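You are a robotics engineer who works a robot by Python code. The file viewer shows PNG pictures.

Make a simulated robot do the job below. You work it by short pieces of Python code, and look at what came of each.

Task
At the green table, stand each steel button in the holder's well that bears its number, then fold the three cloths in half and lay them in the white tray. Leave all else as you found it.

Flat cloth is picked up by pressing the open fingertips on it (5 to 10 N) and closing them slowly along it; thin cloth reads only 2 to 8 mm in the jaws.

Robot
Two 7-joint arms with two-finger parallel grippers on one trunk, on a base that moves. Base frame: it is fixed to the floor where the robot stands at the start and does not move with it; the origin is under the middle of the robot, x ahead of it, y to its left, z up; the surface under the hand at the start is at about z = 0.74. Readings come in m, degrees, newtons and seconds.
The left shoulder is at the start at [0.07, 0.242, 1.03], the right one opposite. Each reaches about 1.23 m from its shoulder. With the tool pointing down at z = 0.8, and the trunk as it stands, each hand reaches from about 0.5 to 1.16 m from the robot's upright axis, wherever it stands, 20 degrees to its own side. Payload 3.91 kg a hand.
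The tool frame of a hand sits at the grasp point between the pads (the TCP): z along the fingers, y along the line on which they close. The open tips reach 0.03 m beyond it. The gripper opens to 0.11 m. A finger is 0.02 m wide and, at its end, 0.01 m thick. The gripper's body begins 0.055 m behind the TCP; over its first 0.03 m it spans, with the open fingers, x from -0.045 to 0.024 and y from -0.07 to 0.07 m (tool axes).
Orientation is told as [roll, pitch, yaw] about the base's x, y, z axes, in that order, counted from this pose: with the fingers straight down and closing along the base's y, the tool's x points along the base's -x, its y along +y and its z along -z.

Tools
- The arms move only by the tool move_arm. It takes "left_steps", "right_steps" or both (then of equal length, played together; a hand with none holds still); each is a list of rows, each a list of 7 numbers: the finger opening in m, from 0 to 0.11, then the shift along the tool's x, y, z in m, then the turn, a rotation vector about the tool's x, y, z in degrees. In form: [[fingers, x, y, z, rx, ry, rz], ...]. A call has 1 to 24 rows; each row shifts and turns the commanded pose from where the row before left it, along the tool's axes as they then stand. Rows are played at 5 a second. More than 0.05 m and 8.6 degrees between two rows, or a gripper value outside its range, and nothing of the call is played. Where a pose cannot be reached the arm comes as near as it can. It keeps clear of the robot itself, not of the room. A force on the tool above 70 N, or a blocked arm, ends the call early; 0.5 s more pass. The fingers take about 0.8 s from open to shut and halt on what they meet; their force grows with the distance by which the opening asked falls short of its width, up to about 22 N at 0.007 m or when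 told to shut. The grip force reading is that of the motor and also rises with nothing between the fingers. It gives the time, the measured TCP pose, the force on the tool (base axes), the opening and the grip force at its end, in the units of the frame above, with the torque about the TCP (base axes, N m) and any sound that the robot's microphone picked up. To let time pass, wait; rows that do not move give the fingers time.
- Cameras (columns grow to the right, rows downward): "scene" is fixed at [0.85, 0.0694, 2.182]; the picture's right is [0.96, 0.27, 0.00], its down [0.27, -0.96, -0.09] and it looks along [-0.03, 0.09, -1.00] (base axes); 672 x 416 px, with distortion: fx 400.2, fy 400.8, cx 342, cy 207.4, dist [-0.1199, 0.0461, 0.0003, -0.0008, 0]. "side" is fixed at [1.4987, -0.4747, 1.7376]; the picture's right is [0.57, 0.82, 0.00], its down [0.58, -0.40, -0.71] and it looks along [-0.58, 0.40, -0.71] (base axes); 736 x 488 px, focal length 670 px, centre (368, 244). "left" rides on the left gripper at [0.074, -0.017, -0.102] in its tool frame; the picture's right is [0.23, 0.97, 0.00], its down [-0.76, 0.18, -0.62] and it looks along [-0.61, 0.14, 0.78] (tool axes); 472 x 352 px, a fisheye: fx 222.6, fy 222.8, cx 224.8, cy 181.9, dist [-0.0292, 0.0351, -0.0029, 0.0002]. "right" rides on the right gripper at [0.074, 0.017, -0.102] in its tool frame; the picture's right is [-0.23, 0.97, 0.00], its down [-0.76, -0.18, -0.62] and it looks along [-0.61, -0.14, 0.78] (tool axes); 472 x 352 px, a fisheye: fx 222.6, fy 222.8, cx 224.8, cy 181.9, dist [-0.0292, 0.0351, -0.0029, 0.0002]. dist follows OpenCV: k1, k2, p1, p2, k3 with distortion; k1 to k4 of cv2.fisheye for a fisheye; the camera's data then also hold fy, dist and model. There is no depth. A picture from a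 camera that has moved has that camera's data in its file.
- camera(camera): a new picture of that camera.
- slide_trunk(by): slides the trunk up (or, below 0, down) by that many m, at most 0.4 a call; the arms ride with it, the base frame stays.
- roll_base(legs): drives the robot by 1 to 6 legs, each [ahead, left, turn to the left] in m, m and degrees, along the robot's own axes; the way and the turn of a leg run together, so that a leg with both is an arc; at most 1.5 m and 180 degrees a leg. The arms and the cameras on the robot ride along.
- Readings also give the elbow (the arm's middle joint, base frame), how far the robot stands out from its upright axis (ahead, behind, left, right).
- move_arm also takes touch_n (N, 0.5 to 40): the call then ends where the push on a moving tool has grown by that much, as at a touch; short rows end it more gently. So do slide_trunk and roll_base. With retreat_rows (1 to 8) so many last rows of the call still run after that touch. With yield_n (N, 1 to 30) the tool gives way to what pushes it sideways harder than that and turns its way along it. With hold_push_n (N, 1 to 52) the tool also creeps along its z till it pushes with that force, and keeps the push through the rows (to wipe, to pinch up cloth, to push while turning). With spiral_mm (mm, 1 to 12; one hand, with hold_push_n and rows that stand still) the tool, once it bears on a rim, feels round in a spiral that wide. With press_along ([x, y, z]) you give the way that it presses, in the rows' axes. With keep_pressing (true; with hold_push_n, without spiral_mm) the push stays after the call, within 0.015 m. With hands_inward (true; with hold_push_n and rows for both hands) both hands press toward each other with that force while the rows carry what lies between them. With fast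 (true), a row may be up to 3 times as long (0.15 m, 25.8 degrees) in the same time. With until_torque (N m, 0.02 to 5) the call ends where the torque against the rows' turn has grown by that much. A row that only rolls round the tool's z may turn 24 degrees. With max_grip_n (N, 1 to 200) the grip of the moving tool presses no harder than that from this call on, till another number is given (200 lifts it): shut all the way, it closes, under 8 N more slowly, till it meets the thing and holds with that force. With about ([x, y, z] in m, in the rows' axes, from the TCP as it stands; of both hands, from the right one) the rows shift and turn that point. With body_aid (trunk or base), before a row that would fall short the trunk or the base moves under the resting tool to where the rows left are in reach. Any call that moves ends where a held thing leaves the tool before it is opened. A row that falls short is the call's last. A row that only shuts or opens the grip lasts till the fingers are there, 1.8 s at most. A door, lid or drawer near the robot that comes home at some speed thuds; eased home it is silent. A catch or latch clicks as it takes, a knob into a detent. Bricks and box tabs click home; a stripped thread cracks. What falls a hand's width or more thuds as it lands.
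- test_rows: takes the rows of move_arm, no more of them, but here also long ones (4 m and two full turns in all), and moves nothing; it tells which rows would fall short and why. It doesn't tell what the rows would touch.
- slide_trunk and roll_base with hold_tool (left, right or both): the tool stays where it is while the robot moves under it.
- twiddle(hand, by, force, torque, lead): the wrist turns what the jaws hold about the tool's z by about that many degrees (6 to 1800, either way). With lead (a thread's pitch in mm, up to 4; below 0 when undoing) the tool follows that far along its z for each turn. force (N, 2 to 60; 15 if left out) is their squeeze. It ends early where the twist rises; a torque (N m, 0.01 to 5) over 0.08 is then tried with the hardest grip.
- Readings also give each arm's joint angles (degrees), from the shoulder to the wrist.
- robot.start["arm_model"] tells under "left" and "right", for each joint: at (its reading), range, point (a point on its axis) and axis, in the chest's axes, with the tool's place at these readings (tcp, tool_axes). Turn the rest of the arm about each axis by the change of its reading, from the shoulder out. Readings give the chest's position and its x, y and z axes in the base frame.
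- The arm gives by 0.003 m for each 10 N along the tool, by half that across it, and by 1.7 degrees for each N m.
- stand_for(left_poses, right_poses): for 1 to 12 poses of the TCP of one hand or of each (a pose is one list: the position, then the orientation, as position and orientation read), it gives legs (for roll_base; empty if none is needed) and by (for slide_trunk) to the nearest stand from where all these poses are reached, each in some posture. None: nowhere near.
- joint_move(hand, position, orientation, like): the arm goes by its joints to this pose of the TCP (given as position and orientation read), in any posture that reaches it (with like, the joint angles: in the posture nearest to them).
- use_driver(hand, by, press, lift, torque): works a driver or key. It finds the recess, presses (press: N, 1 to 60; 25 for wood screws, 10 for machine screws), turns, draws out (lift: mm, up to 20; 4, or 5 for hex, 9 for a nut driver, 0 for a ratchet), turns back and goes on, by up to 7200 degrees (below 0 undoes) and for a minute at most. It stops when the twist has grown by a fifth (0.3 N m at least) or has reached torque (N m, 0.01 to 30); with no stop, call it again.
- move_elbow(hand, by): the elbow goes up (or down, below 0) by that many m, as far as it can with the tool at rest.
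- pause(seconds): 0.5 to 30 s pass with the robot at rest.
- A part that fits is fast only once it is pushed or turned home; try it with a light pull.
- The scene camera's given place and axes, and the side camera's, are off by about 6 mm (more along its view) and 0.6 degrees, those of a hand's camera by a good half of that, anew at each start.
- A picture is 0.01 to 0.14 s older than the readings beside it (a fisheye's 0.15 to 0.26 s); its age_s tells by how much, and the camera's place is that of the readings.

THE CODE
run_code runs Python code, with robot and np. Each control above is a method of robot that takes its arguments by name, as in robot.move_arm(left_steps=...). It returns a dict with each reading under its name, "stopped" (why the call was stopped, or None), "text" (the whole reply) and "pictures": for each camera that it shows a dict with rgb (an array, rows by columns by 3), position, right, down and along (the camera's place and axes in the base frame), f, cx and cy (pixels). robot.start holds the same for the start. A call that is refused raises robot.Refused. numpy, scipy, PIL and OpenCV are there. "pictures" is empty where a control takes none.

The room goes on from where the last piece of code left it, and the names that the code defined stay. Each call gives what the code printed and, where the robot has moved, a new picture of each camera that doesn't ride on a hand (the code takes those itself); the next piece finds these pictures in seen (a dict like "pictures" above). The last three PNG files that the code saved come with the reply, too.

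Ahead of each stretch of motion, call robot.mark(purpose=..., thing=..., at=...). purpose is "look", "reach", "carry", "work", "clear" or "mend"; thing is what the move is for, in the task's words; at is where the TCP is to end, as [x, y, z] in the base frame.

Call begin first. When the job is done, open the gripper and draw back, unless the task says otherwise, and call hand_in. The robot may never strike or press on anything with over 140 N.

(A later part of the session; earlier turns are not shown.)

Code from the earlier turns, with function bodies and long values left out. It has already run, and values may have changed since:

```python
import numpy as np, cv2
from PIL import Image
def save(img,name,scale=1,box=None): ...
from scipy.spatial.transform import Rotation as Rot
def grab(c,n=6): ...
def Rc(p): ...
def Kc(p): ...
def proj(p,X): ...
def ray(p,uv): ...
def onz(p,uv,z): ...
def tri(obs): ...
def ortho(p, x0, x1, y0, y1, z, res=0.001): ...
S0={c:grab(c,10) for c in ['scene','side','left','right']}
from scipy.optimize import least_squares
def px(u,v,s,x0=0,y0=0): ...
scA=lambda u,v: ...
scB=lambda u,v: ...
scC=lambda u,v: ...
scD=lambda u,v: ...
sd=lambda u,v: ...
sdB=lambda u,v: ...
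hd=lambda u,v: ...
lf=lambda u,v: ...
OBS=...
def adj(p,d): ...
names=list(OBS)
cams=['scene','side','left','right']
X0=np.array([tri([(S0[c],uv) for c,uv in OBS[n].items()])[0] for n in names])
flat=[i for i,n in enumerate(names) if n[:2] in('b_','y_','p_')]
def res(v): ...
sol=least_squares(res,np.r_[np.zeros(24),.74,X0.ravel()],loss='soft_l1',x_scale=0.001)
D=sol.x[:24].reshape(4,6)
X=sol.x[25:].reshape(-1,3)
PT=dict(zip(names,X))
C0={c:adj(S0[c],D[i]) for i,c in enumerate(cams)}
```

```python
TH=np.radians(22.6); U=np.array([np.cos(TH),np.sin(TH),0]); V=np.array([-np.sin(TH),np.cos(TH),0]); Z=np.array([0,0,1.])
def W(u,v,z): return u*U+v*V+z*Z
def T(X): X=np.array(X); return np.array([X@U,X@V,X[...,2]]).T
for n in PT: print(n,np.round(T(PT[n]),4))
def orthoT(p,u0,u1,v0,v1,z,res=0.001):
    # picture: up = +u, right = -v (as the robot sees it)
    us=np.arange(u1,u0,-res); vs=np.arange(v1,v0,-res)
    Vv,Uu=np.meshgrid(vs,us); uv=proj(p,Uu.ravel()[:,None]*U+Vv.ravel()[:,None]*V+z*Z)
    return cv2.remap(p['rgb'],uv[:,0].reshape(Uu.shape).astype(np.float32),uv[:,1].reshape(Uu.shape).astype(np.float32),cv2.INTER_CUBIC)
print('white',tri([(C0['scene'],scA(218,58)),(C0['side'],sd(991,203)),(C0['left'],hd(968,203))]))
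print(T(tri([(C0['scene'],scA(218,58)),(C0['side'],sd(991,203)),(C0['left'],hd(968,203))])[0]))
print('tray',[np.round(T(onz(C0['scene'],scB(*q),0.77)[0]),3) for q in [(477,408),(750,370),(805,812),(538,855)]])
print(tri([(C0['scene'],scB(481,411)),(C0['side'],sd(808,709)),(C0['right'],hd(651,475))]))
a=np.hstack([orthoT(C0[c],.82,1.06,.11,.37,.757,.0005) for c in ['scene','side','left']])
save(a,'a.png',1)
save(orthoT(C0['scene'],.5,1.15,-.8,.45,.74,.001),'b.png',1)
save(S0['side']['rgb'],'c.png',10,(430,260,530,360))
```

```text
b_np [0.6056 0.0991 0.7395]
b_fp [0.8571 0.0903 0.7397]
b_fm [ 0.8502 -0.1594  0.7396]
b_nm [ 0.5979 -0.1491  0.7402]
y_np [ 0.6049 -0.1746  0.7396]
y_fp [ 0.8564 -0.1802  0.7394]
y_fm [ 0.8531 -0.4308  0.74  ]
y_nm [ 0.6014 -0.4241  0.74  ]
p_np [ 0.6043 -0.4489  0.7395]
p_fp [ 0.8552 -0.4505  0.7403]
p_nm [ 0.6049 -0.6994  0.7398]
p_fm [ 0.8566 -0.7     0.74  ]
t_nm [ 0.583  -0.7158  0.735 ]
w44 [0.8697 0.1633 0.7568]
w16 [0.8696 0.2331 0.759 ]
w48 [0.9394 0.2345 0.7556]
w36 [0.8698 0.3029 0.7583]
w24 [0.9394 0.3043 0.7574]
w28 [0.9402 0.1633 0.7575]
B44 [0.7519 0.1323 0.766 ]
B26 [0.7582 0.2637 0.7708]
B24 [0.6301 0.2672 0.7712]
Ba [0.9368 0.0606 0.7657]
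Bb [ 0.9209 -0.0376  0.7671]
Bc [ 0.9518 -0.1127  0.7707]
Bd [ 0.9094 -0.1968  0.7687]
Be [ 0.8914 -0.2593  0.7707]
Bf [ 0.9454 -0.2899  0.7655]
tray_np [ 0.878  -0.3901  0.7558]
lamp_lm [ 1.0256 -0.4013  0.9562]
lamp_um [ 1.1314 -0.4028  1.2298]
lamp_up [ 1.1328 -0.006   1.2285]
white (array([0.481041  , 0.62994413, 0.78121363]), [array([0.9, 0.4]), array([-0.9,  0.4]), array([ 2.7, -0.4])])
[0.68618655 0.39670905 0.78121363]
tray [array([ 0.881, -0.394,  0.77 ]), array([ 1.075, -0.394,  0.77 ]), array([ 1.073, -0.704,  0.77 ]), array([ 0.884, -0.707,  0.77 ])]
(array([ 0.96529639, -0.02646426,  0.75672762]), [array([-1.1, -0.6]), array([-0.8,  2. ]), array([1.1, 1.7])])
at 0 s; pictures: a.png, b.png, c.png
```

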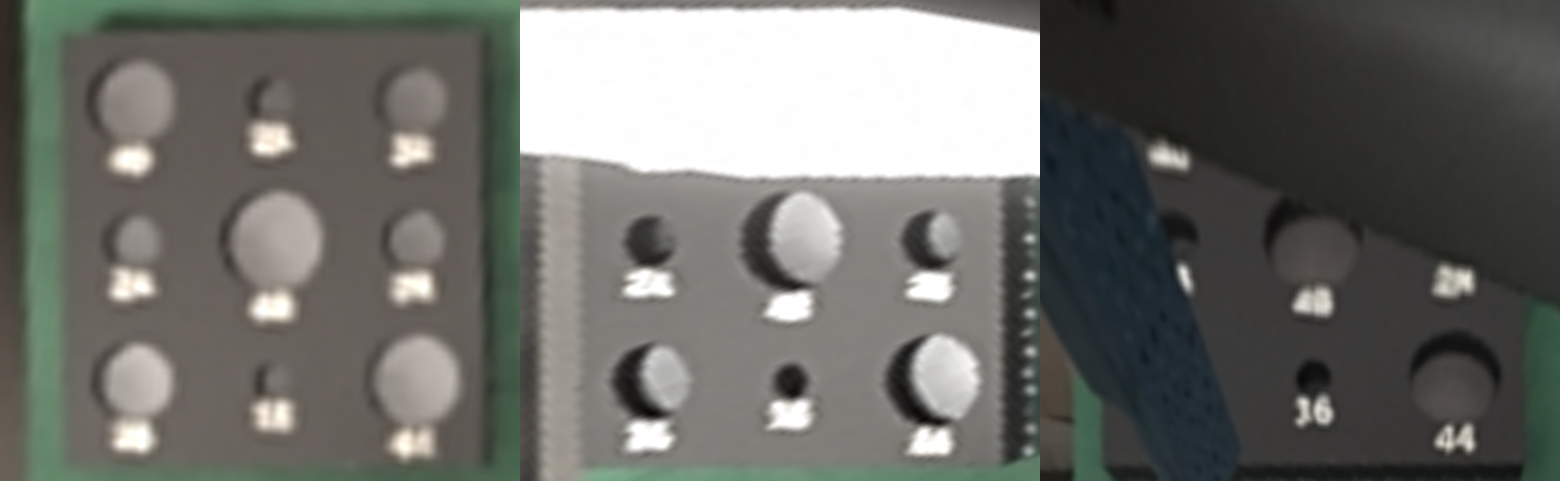

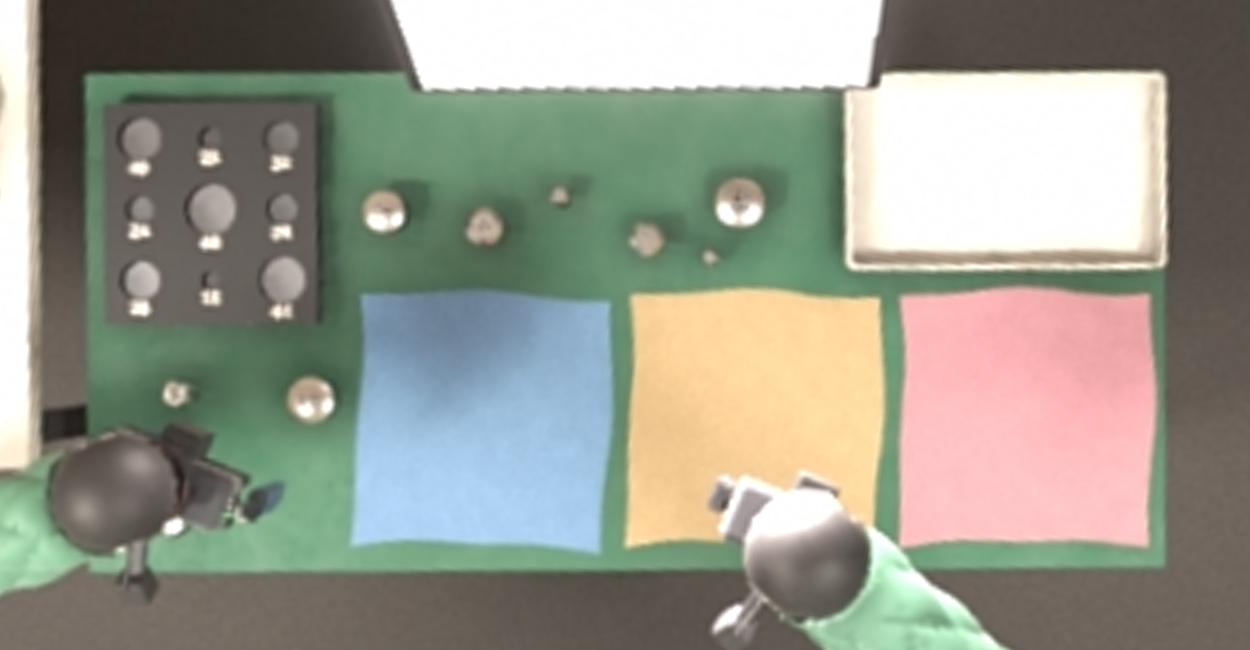

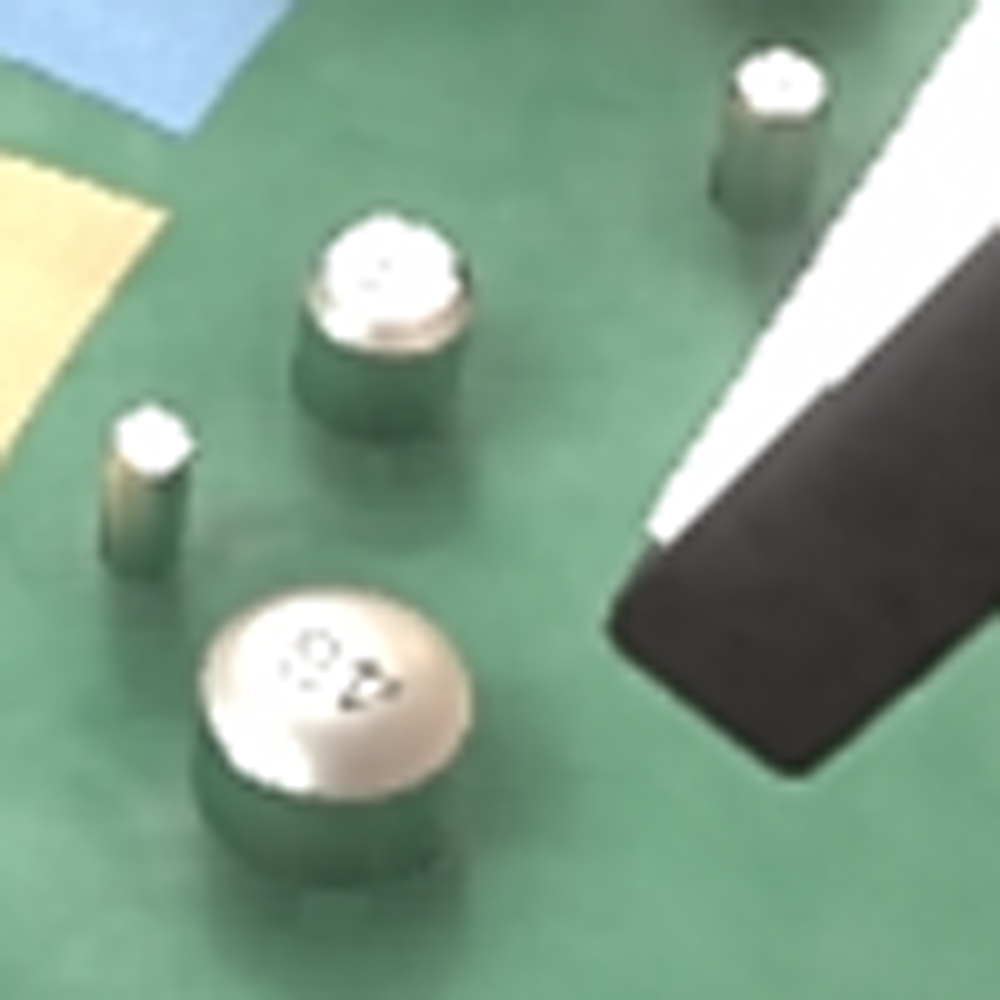

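```python
R0=np.diag([-1.,1,-1])
def Rof(o): return Rot.from_euler('xyz',o,degrees=True).as_matrix()@R0
def Oof(R): return Rot.from_matrix(R@R0).as_euler('xyz',degrees=True)
ST=dict(robot.start); GR={'left':.11,'right':.11}
def upd(r):
    for k,v in r.items():
        if k!='pictures': ST[k]=v
    return r
def pose(h): return np.array(ST[h+'_position'],float),Rof(ST[h+'_orientation'])
def show(h=None):
    for s in ([h] if h else ['left','right']):
        p,R=pose(s); print(s,'T',np.round(T(p),4),'o',ST[s+'_orientation'],'gap',ST[s+'_finger_gap'],'gf',ST[s+'_grasp_force'],'F',ST[s+'_ft_force'],'tq',ST[s+'_torque'],'el',ST[s+'_elbow'])
    print('  t',ST['clock'],'stopped',ST['stopped'])
def rows_from(p,R,seq):
    out=[]
    for q,Q,g in seq:
        d=R.T@(q-p); rv=np.degrees(Rot.from_matrix(R.T@Q).as_rotvec())
        out.append([float(np.clip(g,0,.11))]+[float(x) for x in d]+[float(x) for x in rv]); p,R=q,Q
    return out
def blend(pts,rad):
    pts=[np.array(p,float) for p in pts]; out=[pts[0]]
    for i in range(1,len(pts)-1):
        a,b,c=pts[i-1:i+2]; la=np.linalg.norm(b-a); lc=np.linalg.norm(c-b)
        r=rad[i-1] if hasattr(rad,'__len__') else rad
        ra=min(r,la*(.5 if i>1 else .8)); rc=min(r,lc*(.5 if i<len(pts)-2 else .8))
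        s=b+(a-b)/max(la,1e-9)*ra; e=b+(c-b)/max(lc,1e-9)*rc
        for t in np.linspace(0,1,15): out.append((1-t)**2*s+2*t*(1-t)*b+t*t*e)
    out.append(pts[-1]); return np.array(out)
def ease(n,k=2.0):
    w=np.array([min(1,(i+.6)/k,(n-i-.4)/k) for i in range(n)]); return np.cumsum(w)/w.sum()
def plan(h,pts,R1=None,g1=None,rad=.04,step=.042,n=None,rspan=(0,1),gspan=(0,1),start=None):
    p,R=pose(h) if start is None else start[:2]; g0=GR[h] if start is None else start[2]
    R1=R if R1 is None else R1; g1=g0 if g1 is None else g1
    c=blend([p]+list(pts),rad); s=np.r_[0,np.cumsum(np.linalg.norm(np.diff(c,axis=0),axis=1))]
    rv=Rot.from_matrix(R.T@R1).as_rotvec(); ang=np.degrees(np.linalg.norm(rv))
    if n is None:
        n=1
        while True:
            m=np.diff(np.r_[0,ease(n)]).max()
            if m*s[-1]<=step and m*ang/(rspan[1]-rspan[0])<=8: break
            n+=1
    seq=[]
    for f in ease(n):
        q=np.array([np.interp(f*s[-1],s,c[:,k]) for k in range(3)])
        fr=np.clip((f-rspan[0])/(rspan[1]-rspan[0]),0,1); fg=np.clip((f-gspan[0])/(gspan[1]-gspan[0]),0,1)
        seq.append((q,R@Rot.from_rotvec(rv*fr).as_matrix(),g0+(g1-g0)*fg))
    return seq
def play(left=None,right=None,**kw):
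    a={}
    for h,seq in (('left',left),('right',right)):
        if seq is not None: a[h+'_steps']=rows_from(*pose(h),seq); GR[h]=seq[-1][2]
    return upd(robot.move_arm(**a,**kw))
def test(left=None,right=None):
    a={}
    for h,seq in (('left',left),('right',right)):
        if seq is not None: a[h+'_steps']=rows_from(*pose(h),seq)
    return robot.test_rows(**a)['text']
def mark(p,t,at): robot.mark(purpose=p,thing=t,at=[round(float(x),4) for x in at])
RY=Rof([0,0,22.6])
BT={24:'B24',28:'B26',44:'B44',40:'Ba',36:'Bb',20:'Bc',32:'Bd',16:'Be',48:'Bf'}
BP={k:PT[v].copy() for k,v in BT.items()}
GRID={36:(-1,1),16:(-1,0),44:(-1,-1),24:(0,1),48:(0,0),28:(0,-1),40:(1,1),20:(1,0),32:(1,-1)}
WP={k:W(.9397+.07*a,.2335+.07*b,.757) for k,(a,b) in GRID.items()}
seq=[]
for k in [24,28,44,40,36,20,32,16,48]:
    seq+=[(np.r_[BP[k][:2],.785],RY,.05),(np.r_[WP[k][:2],.79],RY,.05)]
print(test(left=seq[:6])); print(test(left=seq[6:12])); print(test(left=seq[12:]))
print(T(onz(C0['scene'],scC(488,485),.956)[0]))
```

```text
every row is in reach
every row is in reach
every row is in reach
[ 1.02297185 -0.00901288  0.956     ]
at 0 s; pictures: scene, side
```

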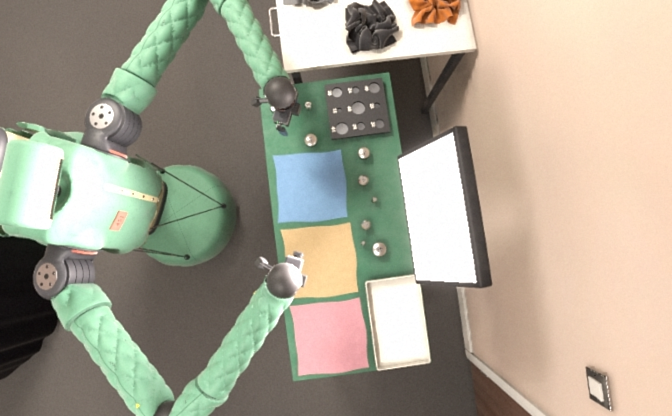

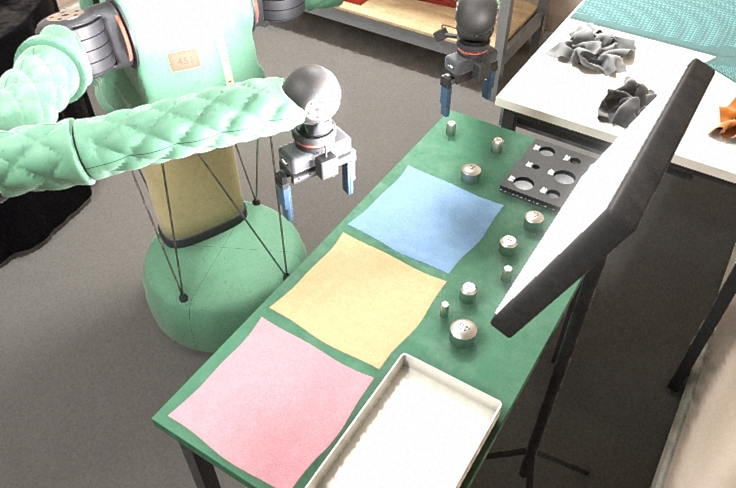

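```python
b=BP[24]; mark('reach','steel button 24',[b[0],b[1],.785])
seq=plan('left',[np.r_[b[:2],.86],np.r_[b[:2],.82]],RY,.046,rspan=(0,.85),gspan=(0,.7),step=.035)
print(len(seq)); r=play(left=seq); show('left')
LOG=[]
def look(h,tag,n=4):
    p=grab(h,n); p['tcp'],p['R']=pose(h); p['tag']=tag; p['hand']=h; p['gap']=ST[h+'_finger_gap']; LOG.append(p); return p
p0=dict(S0['left']); p0['tcp']=np.array(robot.start['left_position']); p0['R']=Rof(robot.start['left_orientation']); p0['tag']='start'; p0['hand']='left'; LOG.append(p0)
p=look('left','h24'); save(p['rgb'],'a.png',2.5)
print(p['R'].T@(p['position']-p['tcp']), p0['R'].T@(p0['position']-p0['tcp']))
print(np.round(T(b),4))
```

```text
7
left T [0.6292 0.2666 0.8222] o [-0.2, -0.1, 22.4] gap 0.0456 gf 0.0 F [0.1, 0.3, -0.1] tq [-0.04, 0.03, -0.01] el [0.069, 0.785, 1.034]
  t 2.6 stopped None
[ 0.07355196 -0.01680028 -0.1018705 ] [ 0.07387774 -0.0167     -0.10177121]
[0.6301 0.2672 0.7712]
at 3 s; pictures: scene, side, a.png
```

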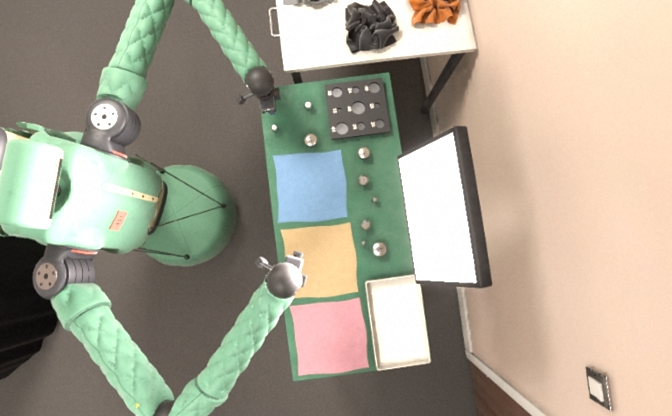

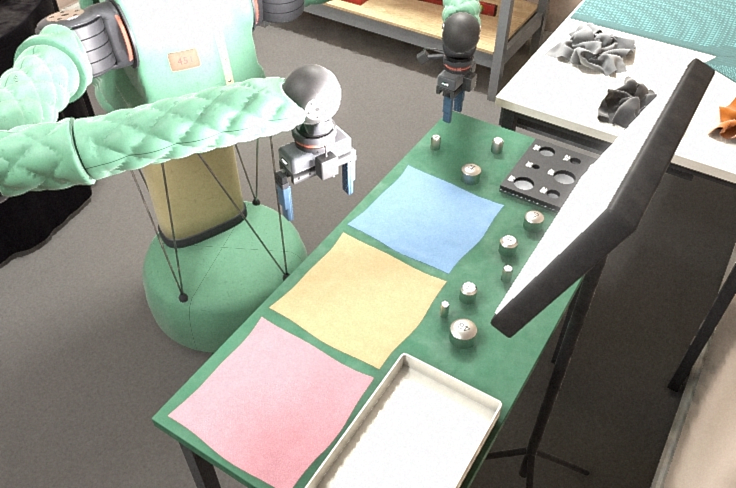

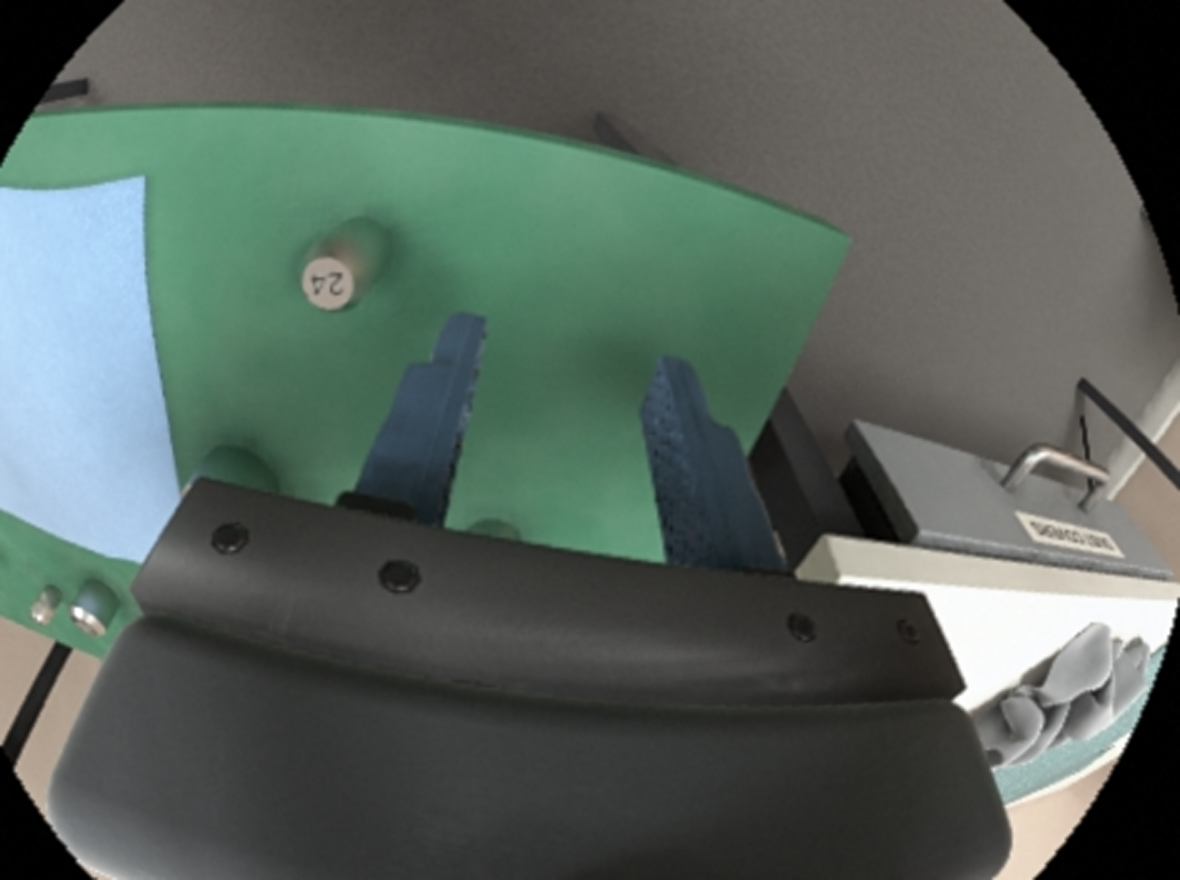

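```python
print(r['text'])
DC={c:D[i] for i,c in enumerate(cams)}
def fix(c,n=6): return adj(grab(c,n),DC[c])
sc=fix('scene'); si=fix('side')
# hand camera correction, in camera axes
RL=Rc(S0['left']); HC={'left':np.r_[RL.T@D[2,:3],RL.T@D[2,3:]]}
RR=Rc(S0['right']); HC['right']=np.r_[RR.T@D[3,:3],RR.T@D[3,3:]]
def hc(p,d=None):
    d=HC[p['hand']] if d is None else d; R=Rc(p); return adj(p,np.r_[R@d[:3],R@d[3:]])
q=hc(p)
print(T(onz(q,hd(328,283),.7712)[0]), T(onz(q,hd(145,176),.74)[0]), T(PT['b_np']))
a=orthoT(sc,.55,1.1,-.75,.4,.765,.001); b_=orthoT(C0['scene'],.55,1.1,-.75,.4,.765,.001)
save(np.vstack([a,cv2.absdiff(a,b_)]),'a.png',1)
save(si['rgb'],'b.png',5,(410,100,620,260))
```

```text
clock: 2.6
left_position: [0.4784, 0.4879, 0.8222]
left_orientation: [-0.2, -0.1, 22.4]
left_ft_force: [0.1, 0.3, -0.1]
left_torque: [-0.04, 0.03, -0.01]
left_finger_gap: 0.0456
left_grasp_force: 0.0
left_joint angles: [83.2, 94.0, -85.2, 135.0, 88.6, -87.8, 63.4]
left_elbow: [0.069, 0.785, 1.034]
right_position: [0.7379, -0.0494, 0.9943]
right_orientation: [-0.1, 0.1, 0.1]
right_ft_force: [-0.2, -0.1, 0.0]
right_torque: [0.0, -0.03, 0.01]
right_finger_gap: 0.11
right_grasp_force: 0.0
right_joint angles: [101.7, 33.3, -87.5, 103.2, -78.7, 96.2, -109.3]
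right_elbow: [0.532, -0.508, 1.1269]
left joints allow a turn about the tool's z of: [230.0, -100.0]
trunk travel left (down, up): [-0.475, 0.465]
robot x, y, heading: [0.0009, -0.0004, -0.1]
stands out: [0.79, 0.27, 0.87, 0.58]
chest position: [0.0076, 0.0029, 1.0296]
chest axes: [[1.0, -0.0002, -0.0074], [0.0001, 1.0, -0.0028], [0.0074, 0.0028, 1.0]]
[0.62725133 0.19297223 0.7712    ] [0.605138   0.09761773 0.74      ] [0.60562319 0.09911498 0.73953622]
at 3 s; pictures: a.png, b.png
```

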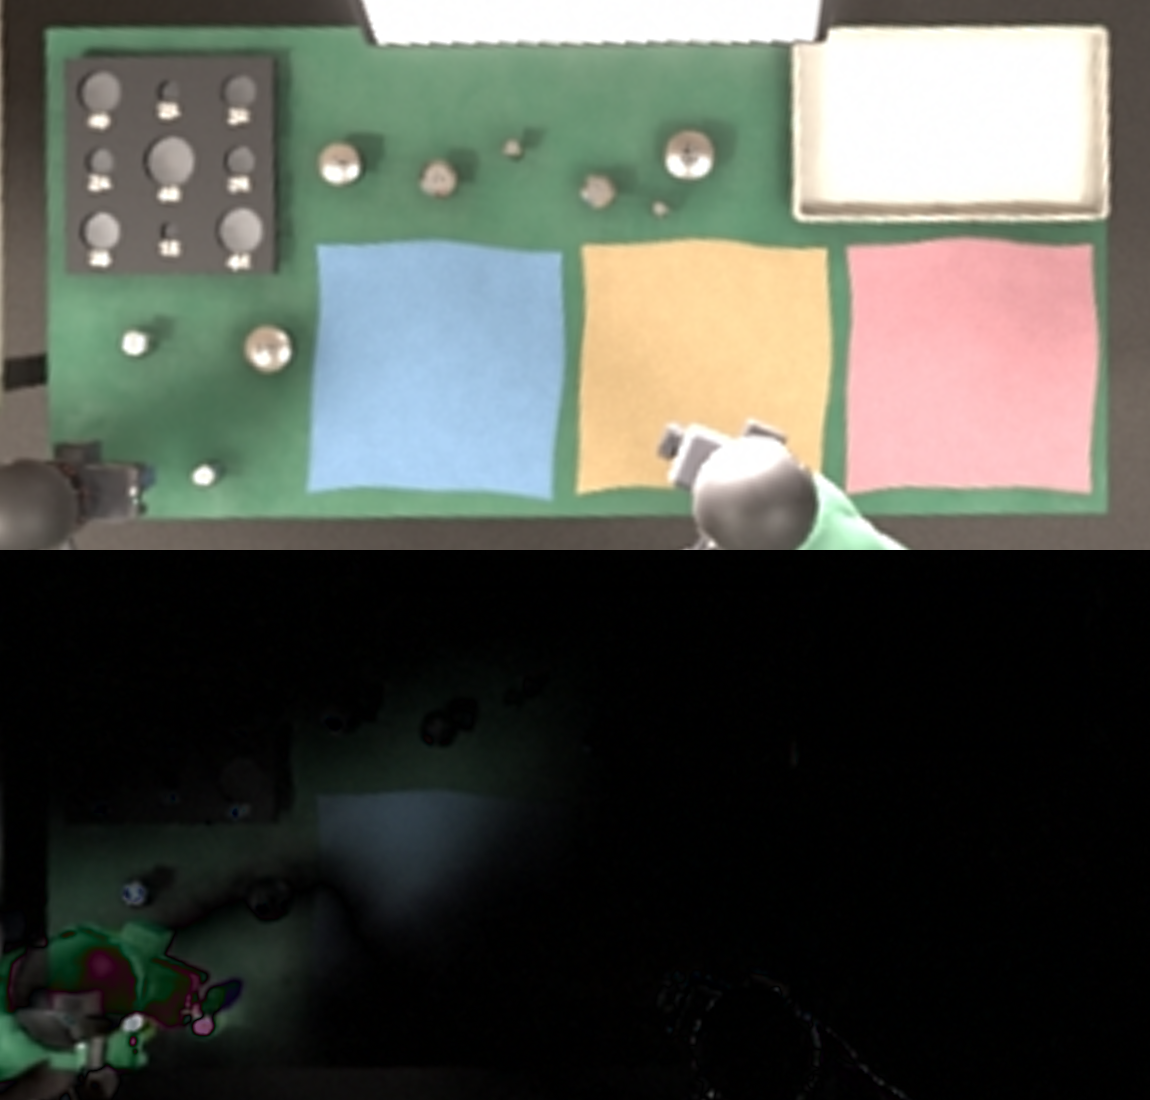

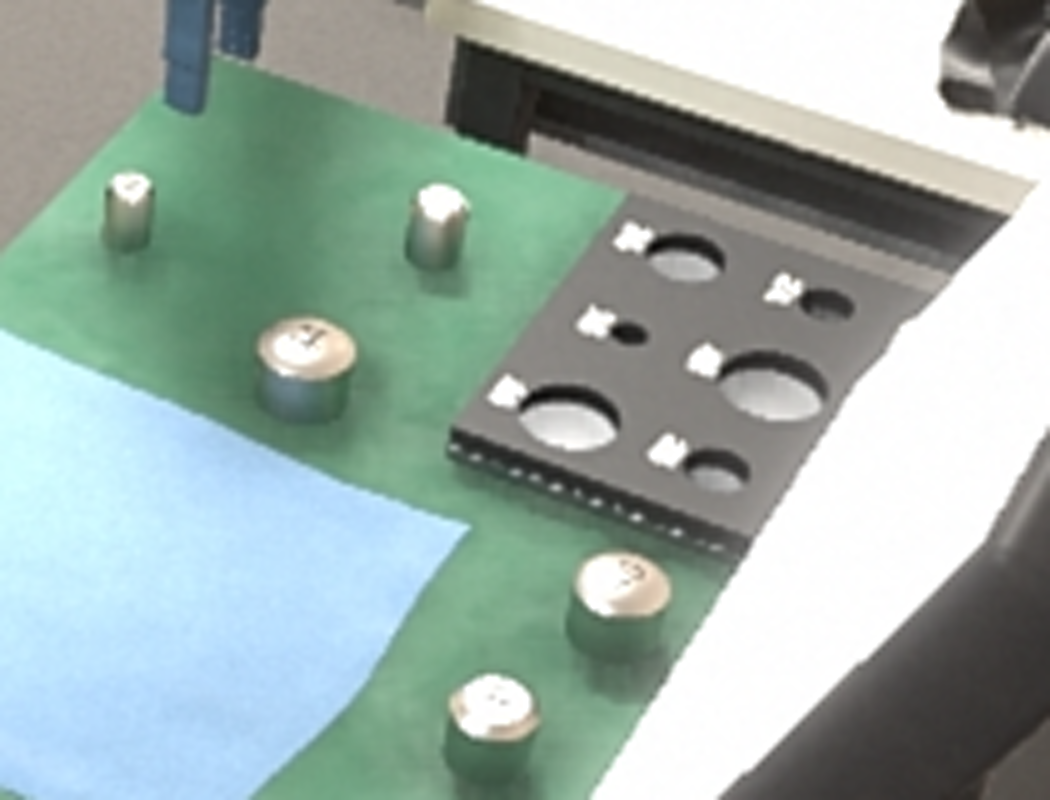

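```python
X,e=tri([(q,hd(328,283)),(si,sdB(131,186)),(sc,proj(sc,W(1.1-.475,.4-.204,.765))[0])]); print(T(X),e)
def overlay(p,pts,name,scale=8,box=None,cols=None):
    img=p['rgb']; x0=y0=0
    if box is not None: img=img[box[1]:box[3],box[0]:box[2]]; x0,y0=box[:2]
    im=cv2.resize(img,None,fx=scale,fy=scale,interpolation=cv2.INTER_CUBIC)
    for j,P_ in enumerate(pts):
        col=[(255,0,0),(255,255,0),(0,255,255),(255,0,255)][j%4] if cols is None else cols[j]
        for u,v in proj(p,P_):
            cv2.circle(im,(int(round((u-x0+.5)*scale-.5)),int(round((v-y0+.5)*scale-.5))),1,col,-1)
    if name: Image.fromarray(im).save(name)
    return im
def fingers(p,g):
    L=[]
    for s in(-1,1):
        for t in np.linspace(0,1,12):
            L+=[[-.01+.02*t,s*g/2,.03],[.01,s*(g/2+.01*t),.03],[.01,s*g/2,.03-.04*t],[-.01,s*g/2,.03-.04*t]]
    return p['tcp']+np.array(L)@p['R'].T
def circ(c,r,z,n=40):
    t=np.linspace(0,2*np.pi,n,endpoint=False); return np.stack([c[0]+r*np.cos(t),c[1]+r*np.sin(t),np.full(n,z)],1)
overlay(q,[fingers(q,.0456),circ(X,.012,.74),circ(X,.012,X[2])],'a.png',6,(100,70,320,220));
overlay(p,[fingers(q,.0456),circ(X,.012,.74),circ(X,.012,X[2])],'b.png',6,(100,70,320,220));
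```

```text
[0.62651038 0.19356419 0.77249513] [array([ 0.1, -0.1]), array([-0.2, -0.1]), array([ 0.1, -0. ])]
at 3 s; pictures: a.png, b.png
```

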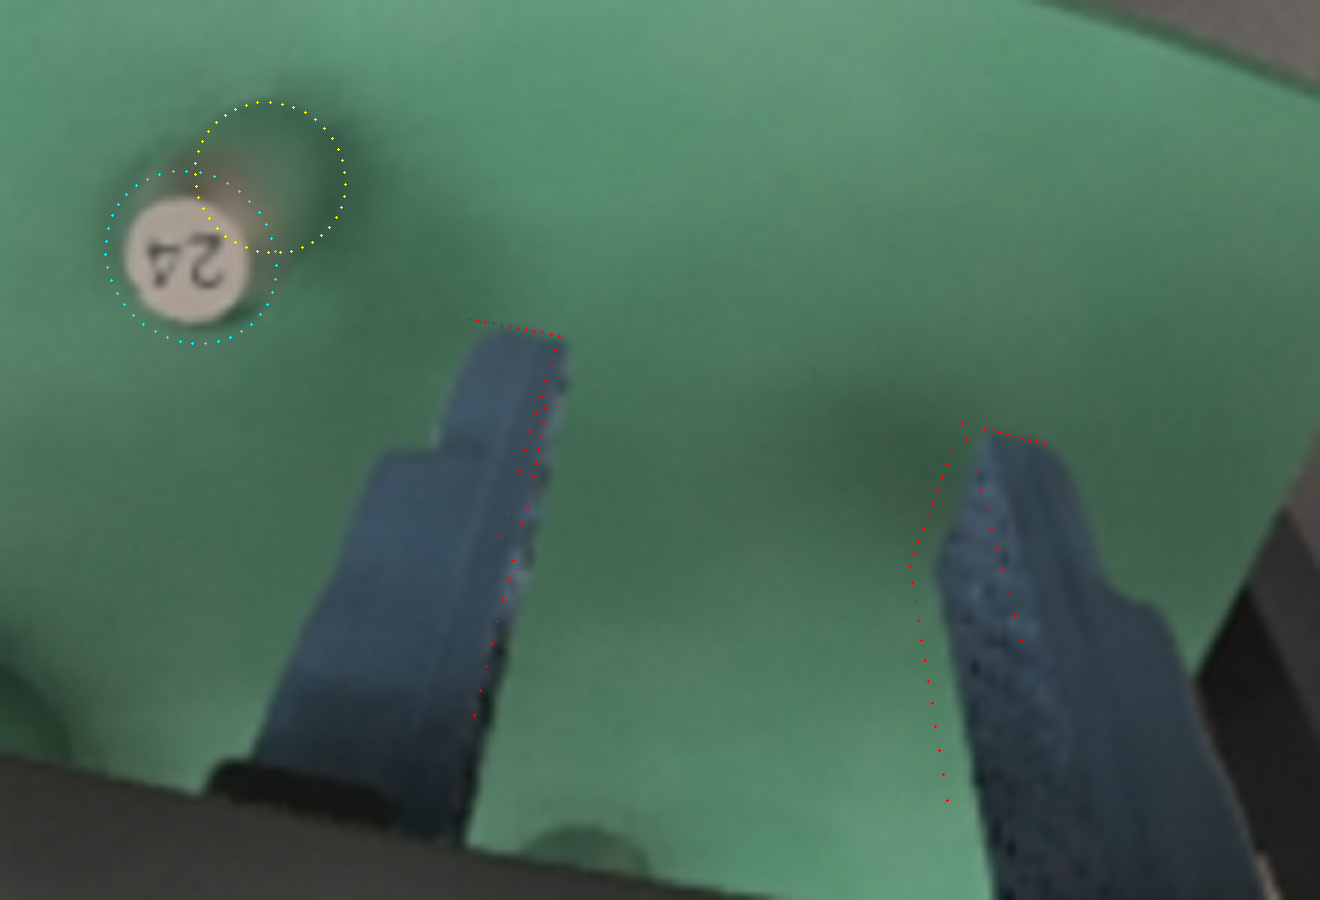

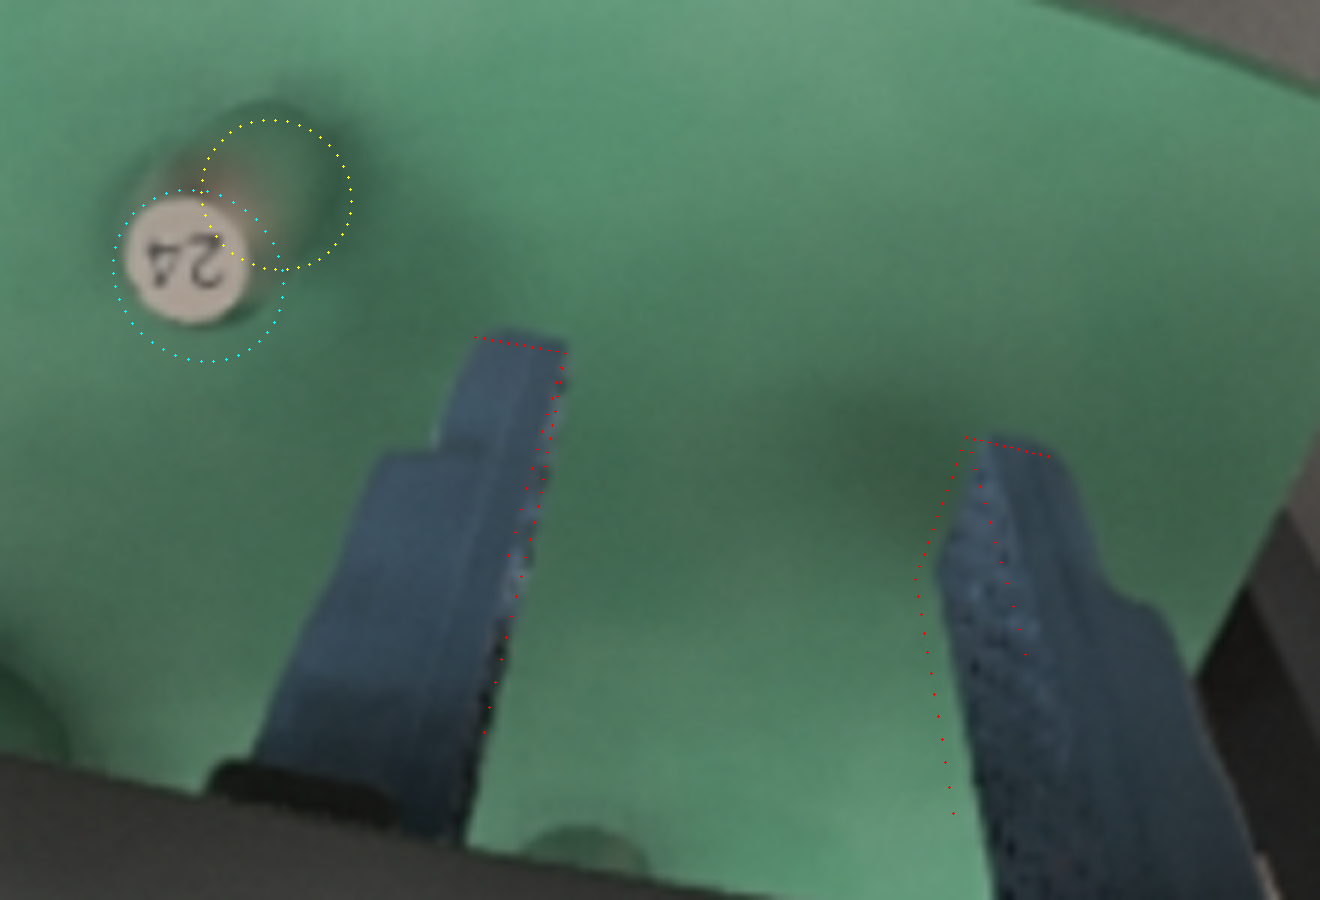

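```python
IM={'scene':(S0['scene'],'scene'),'side':(S0['side'],'side'),'left':(p0,'left'),'right':(S0['right'],'right'),'h24':(p,'left')}
S0['right']['tcp']=np.array(robot.start['right_position']); S0['right']['R']=Rof(robot.start['right_orientation']); S0['right']['hand']='right'
z6=lambda u,v:px(u,v,6,100,70)
OBS['B24n']=dict(h24=z6(188,260),side=sdB(131,186),scene=proj(sc,W(1.1-.475,.4-.204,.765))[0])
OBS['b_np']['h24']=hd(145,176)
OBS['t_np']=dict(h24=hd(852,238),scene=scA(93,145))
del OBS['tray_np']
FO=[('h24',(1,-1,.0456),z6(568,338)),('h24',(1,1,.0456),z6(985,431)),('h24',(-1,1,.0456),z6(935,568)),
    ('left',(1,-1,.11),hd(368,296)),('left',(-1,-1,.11),hd(366,361)),('left',(1,1,.11),lf(728,764)),('left',(-1,1,.11),lf(679,850)),
    ('right',(1,-1,.11),hd(382,394)),('right',(-1,-1,.11),hd(406,441)),('right',(1,1,.11),hd(768,315)),('right',(-1,1,.11),hd(770,372))]
def BA(verbose=True):
    global PT,HC,DC,CI,FP
    names=list(OBS); ims=list(IM); hi=[k for k in ims if IM[k][1] in('left','right')]
    X0=np.array([PT[n] if n in PT else tri([(IM[c][0],uv) for c,uv in OBS[n].items()])[0] for n in names])
    flat=[i for i,n in enumerate(names) if n[:2] in('b_','y_','p_')]
    wl=[i for i,n in enumerate(names) if n[0]=='w']
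    idx={k:[i for i,n in enumerate(names) if k in OBS[n]] for k in ims}
    uvs={k:np.array([OBS[names[i]][k] for i in idx[k]]) for k in ims}
    sg={k:np.array([2 if names[i][:2] in('la','t_') else .4 for i in idx[k]])[:,None] for k in ims}
    nh=len(hi)
    def cs(v):
        Dg=dict(zip(cams,v[:24].reshape(4,6))); E=dict(zip(hi,v[29:29+6*nh].reshape(-1,6))); C={};Cn={}
        for k in ims:
            p_,g=IM[k]; R=Rc(p_); d=np.r_[R@Dg[g][:3],R@Dg[g][3:]]; Cn[k]=adj(p_,d); C[k]=adj(p_,d+E[k]) if k in E else Cn[k]
        return Dg,E,C,Cn
    def res(v):
        Dg,E,C,Cn=cs(v); zt,zw,dg,dz,dw=v[24:29]; X=v[29+6*nh:].reshape(-1,3); r=[]
        for k in ims:
            if len(idx[k]): r+=list(((proj(C[k],X[idx[k]])-uvs[k])/sg[k]).ravel())
        for k,(sx,sy,g),uv in FO:
            p_=IM[k][0]; r+=list((proj(Cn[k],p_['tcp']+p_['R']@np.array([sx*(.01+dw),sy*(g+dg)/2,.03+dz]))[0]-uv)/.6)
        for i,c in enumerate(cams):
            s=1 if i<2 else .55; r+=list(Dg[c][:3]/(0.005*s))+list(Dg[c][3:]/(np.radians(.5)*s))
        for k in hi: r+=list(E[k][:3]/.0006)+list(E[k][3:]/np.radians(.1))
        r+=list((X[flat,2]-zt)/0.0007)+list((X[wl,2]-zw)/0.0002)+[dg/.002,dz/.001,dw/.001]
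        return np.array(r)
    sol=least_squares(res,np.r_[np.zeros(24),.74,.757,0,0,0,np.zeros(6*nh),X0.ravel()],loss='soft_l1',x_scale=0.001)
    Dg,E,CI,Cn=cs(sol.x); X=sol.x[29+6*nh:].reshape(-1,3); PT=dict(zip(names,X)); FP=sol.x[24:29]
    HC={h:Dg[h] for h in('left','right')}; DC={c:np.r_[Rc(S0[c])@Dg[c][:3],Rc(S0[c])@Dg[c][3:]] for c in('scene','side')}
    print('zt,zw,dg,dz,dw',np.round(FP,4),'cost',sol.cost)
    for c in cams: print(c,np.round(Dg[c][:3]*1000,1),np.round(np.degrees(Dg[c][3:]),2))
    for k in hi: print(k,np.round(E[k][:3]*1000,1),np.round(np.degrees(E[k][3:]),2))
    if verbose:
        for n in names:
            if n[0] in 'wB': print(n,np.round(T(PT[n]),4),{c:np.round(proj(CI[c],PT[n])[0]-uv,1).tolist() for c,uv in OBS[n].items()})
BA()
q=hc(p); overlay(q,[fingers(q,.0456),circ(PT['B24n'],.012,FP[0]),circ(PT['B24n'],.012,PT['B24n'][2])],'a.png',6,(100,70,320,220));
```

```text
zt,zw,dg,dz,dw [ 7.407e-01  7.581e-01  1.500e-03 -1.000e-04 -6.000e-04] cost 30.339834325629134
scene [ 1.  -0.9  1.5] [0.   0.2  0.36]
side [ 0.2  7.4 -1.2] [ 0.07 -0.04  0.18]
left [-1.9  0.2  1.3] [-0.44  0.16 -0.28]
right [-3.8 -1.6 -5.3] [0.13 0.05 0.26]
left [-0.  -0.2  0.2] [-0.02 -0.03  0.04]
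right [-0.1  0.1  0. ] [ 0.06  0.01 -0.04]
h24 [ 0.   0.1 -0.2] [0.02 0.   0.02]
w44 [0.8691 0.1601 0.7581] {'scene': [-0.2, 0.1], 'side': [0.0, -0.2], 'left': [0.0, 0.2]}
w16 [0.8697 0.2303 0.7581] {'scene': [0.2, 0.2], 'side': [0.2, 0.4], 'left': [0.1, -0.6]}
w48 [0.939  0.2305 0.7581] {'scene': [-0.3, 0.1], 'side': [-0.2, 0.0], 'left': [0.2, 1.1]}
w36 [0.8695 0.3004 0.7581] {'scene': [-0.2, -0.0], 'side': [0.1, 0.1]}
w24 [0.9392 0.3009 0.7581] {'scene': [0.0, -0.0], 'side': [-0.0, -0.0]}
w28 [0.9398 0.1603 0.7581] {'scene': [-0.0, -0.0], 'side': [0.0, 0.0]}
B44 [0.7515 0.1296 0.7667] {'scene': [-0.0, 0.0], 'side': [-0.0, 0.0], 'left': [0.0, 0.0]}
B26 [0.758  0.2606 0.7714] {'scene': [-0.1, -0.1], 'side': [0.3, -0.1], 'left': [-0.1, -0.1]}
B24 [0.6302 0.2642 0.7721] {'side': [0.0, -0.0], 'left': [-0.0, -0.0]}
Ba [0.9361 0.0577 0.7665] {'scene': [-0.1, -0.0], 'side': [0.0, 0.0], 'right': [-0.0, 0.0]}
Bb [ 0.9202 -0.0403  0.7679] {'scene': [-0.2, -0.3], 'side': [-0.1, 0.2], 'right': [0.1, 0.2]}
Bc [ 0.9509 -0.1154  0.7715] {'scene': [0.3, 0.2], 'side': [-0.1, 0.1], 'right': [0.4, -0.1]}
Bd [ 0.9084 -0.1995  0.7698] {'scene': [0.1, -0.1], 'side': [-0.1, -0.0]}
Be [ 0.8904 -0.2619  0.7719] {'scene': [0.1, -0.0], 'side': [-0.0, -0.0]}
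Bf [ 0.9442 -0.2924  0.7664] {'scene': [-0.2, 0.2], 'side': [-0.0, 0.1], 'right': [0.3, 0.0]}
B24n [0.6267 0.1917 0.7728] {'h24': [-0.0, -0.1], 'side': [0.1, -0.0], 'scene': [0.2, -0.2]}
at 3 s; pictures: a.png
```

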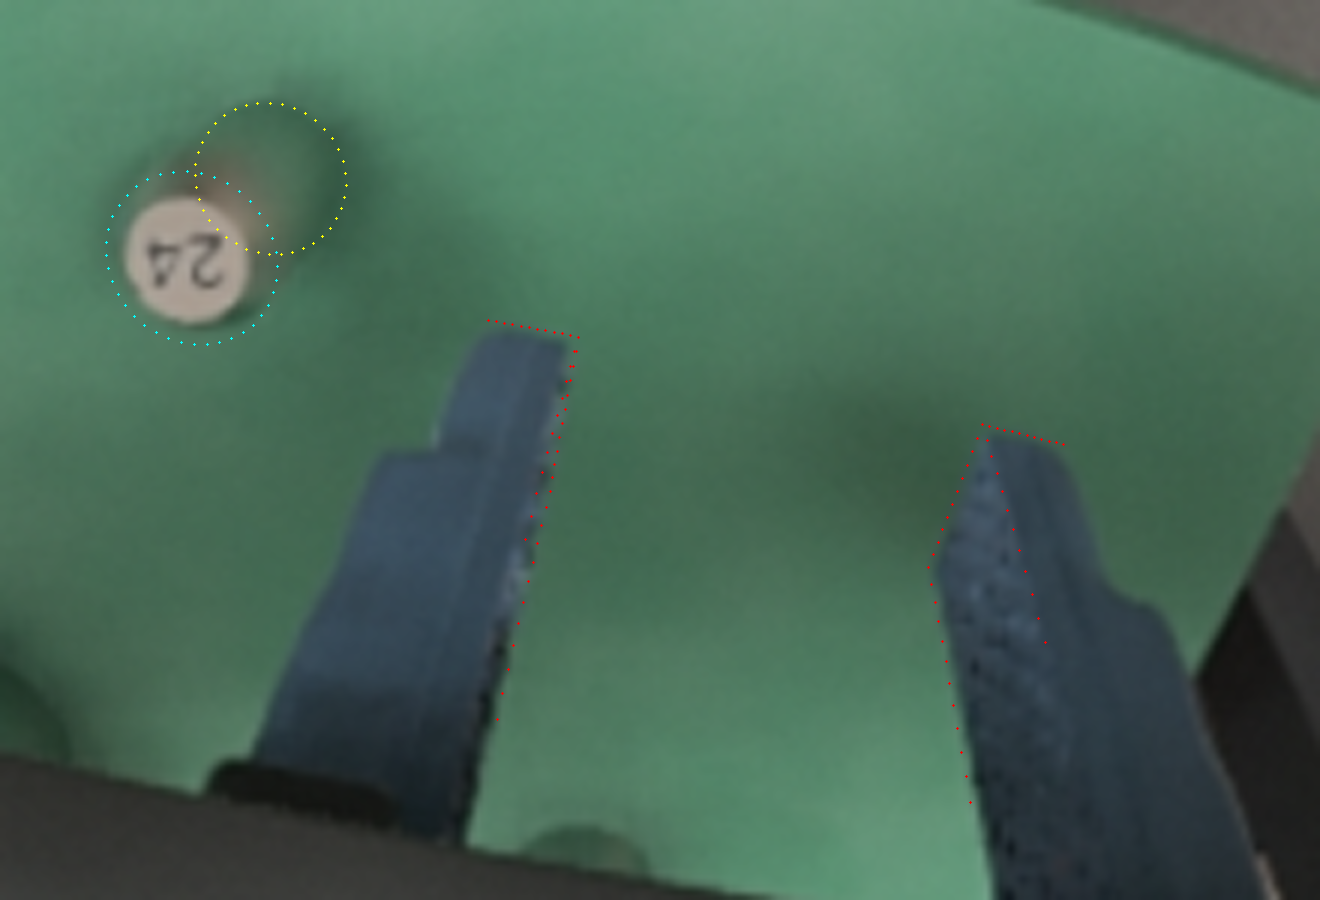

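```python
BT[24]='B24n'; BP={k:PT[v].copy() for k,v in BT.items()}
b=BP[24]; mark('reach','steel button 24',[b[0],b[1],.785])
seq=plan('left',[np.r_[b[:2],.822],np.r_[b[:2],.808]],RY,.046,rad=.02,step=.03)
r=play(left=seq); show('left'); print(np.round(T(b),4))
p=look('left','h24b'); q=hc(p)
overlay(q,[fingers(q,.0456),circ(b,.012,FP[0]),circ(b,.012,b[2])],'a.png',6,(120,80,340,230));
```

```text
left T [0.6273 0.1918 0.8075] o [0.3, 0.0, 22.9] gap 0.0456 gf 0.1 F [0.1, 0.1, -0.1] tq [0.0, 0.02, -0.01] el [0.154, 0.778, 1.021]
  t 3.9 stopped None
[0.6267 0.1917 0.7728]
at 4 s; pictures: scene, side, a.png
```

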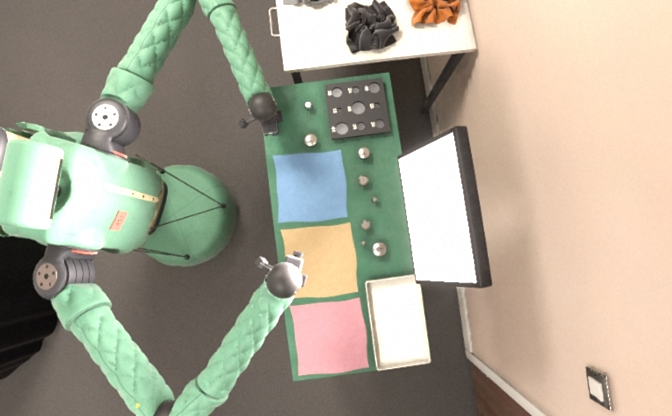

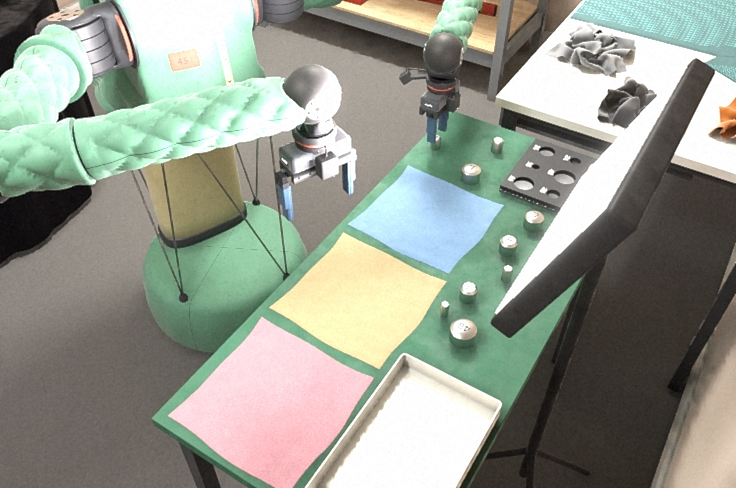

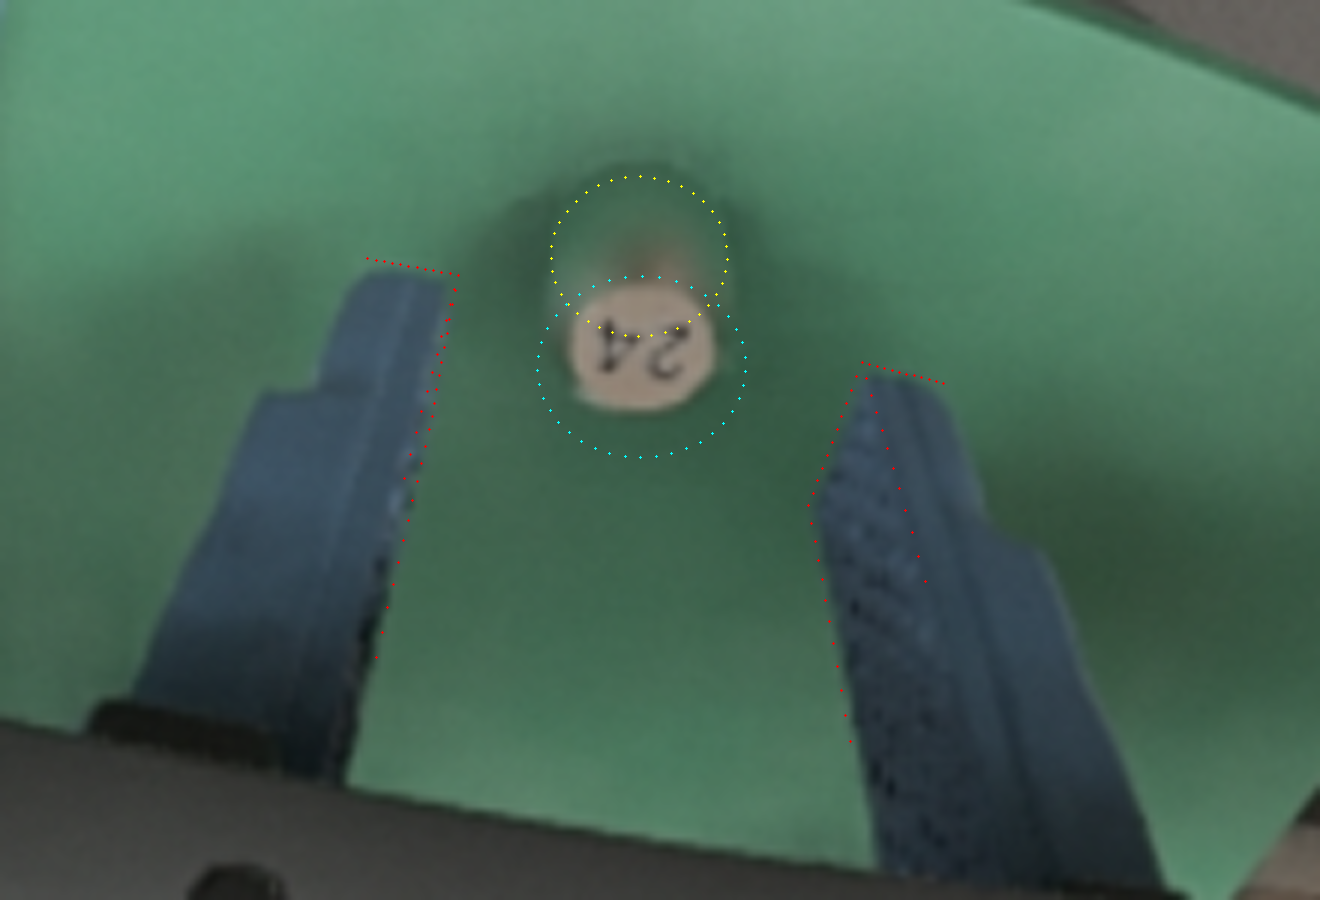

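```python
pa=p
r=robot.camera(camera='left'); print({k:v for k,v in r.items() if k!='pictures'}, {k:v for k,v in r['pictures']['left'].items() if k!='rgb'})
print({k:v for k,v in pa.items() if k!='rgb'})
p=look('left','h24b'); q=hc(p)
overlay(q,[fingers(q,.0456),circ(b,.012,FP[0]),circ(b,.012,b[2])],'a.png',6,(120,80,340,230));
```

```text
{'stopped': None, 'text': 'taken', 'taken': ''} {'position': array([0.4444, 0.3735, 0.9092]), 'right': array([-0.5882,  0.8087,  0.0051]), 'down': array([0.6333, 0.4566, 0.6249]), 'along': array([ 0.5031,  0.3708, -0.7806]), 'f': 222.6, 'cx': 224.8, 'cy': 181.9, 'fy': 222.8, 'dist': array([-0.0292,  0.0351, -0.0029,  0.0002]), 'model': 'fisheye', 'age_s': 0.186}
{'position': array([0.4444, 0.3735, 0.9092]), 'right': array([-0.5882,  0.8087,  0.0051]), 'down': array([0.6333, 0.4566, 0.6249]), 'along': array([ 0.5031,  0.3708, -0.7806]), 'f': 222.6, 'cx': 224.8, 'cy': 181.9, 'fy': 222.8, 'dist': array([-0.0292,  0.0351, -0.0029,  0.0002]), 'model': 'fisheye', 'age_s': 0.186, 'tcp': array([0.5054, 0.4181, 0.8075]), 'R': array([[-0.92118541, -0.38911862, -0.00203744],
       [-0.38912395,  0.92117278,  0.00482329],
       [ 0.        ,  0.00523596, -0.99998629]]), 'tag': 'h24b', 'hand': 'left', 'gap': 0.0456}
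at 4 s; pictures: a.png
```

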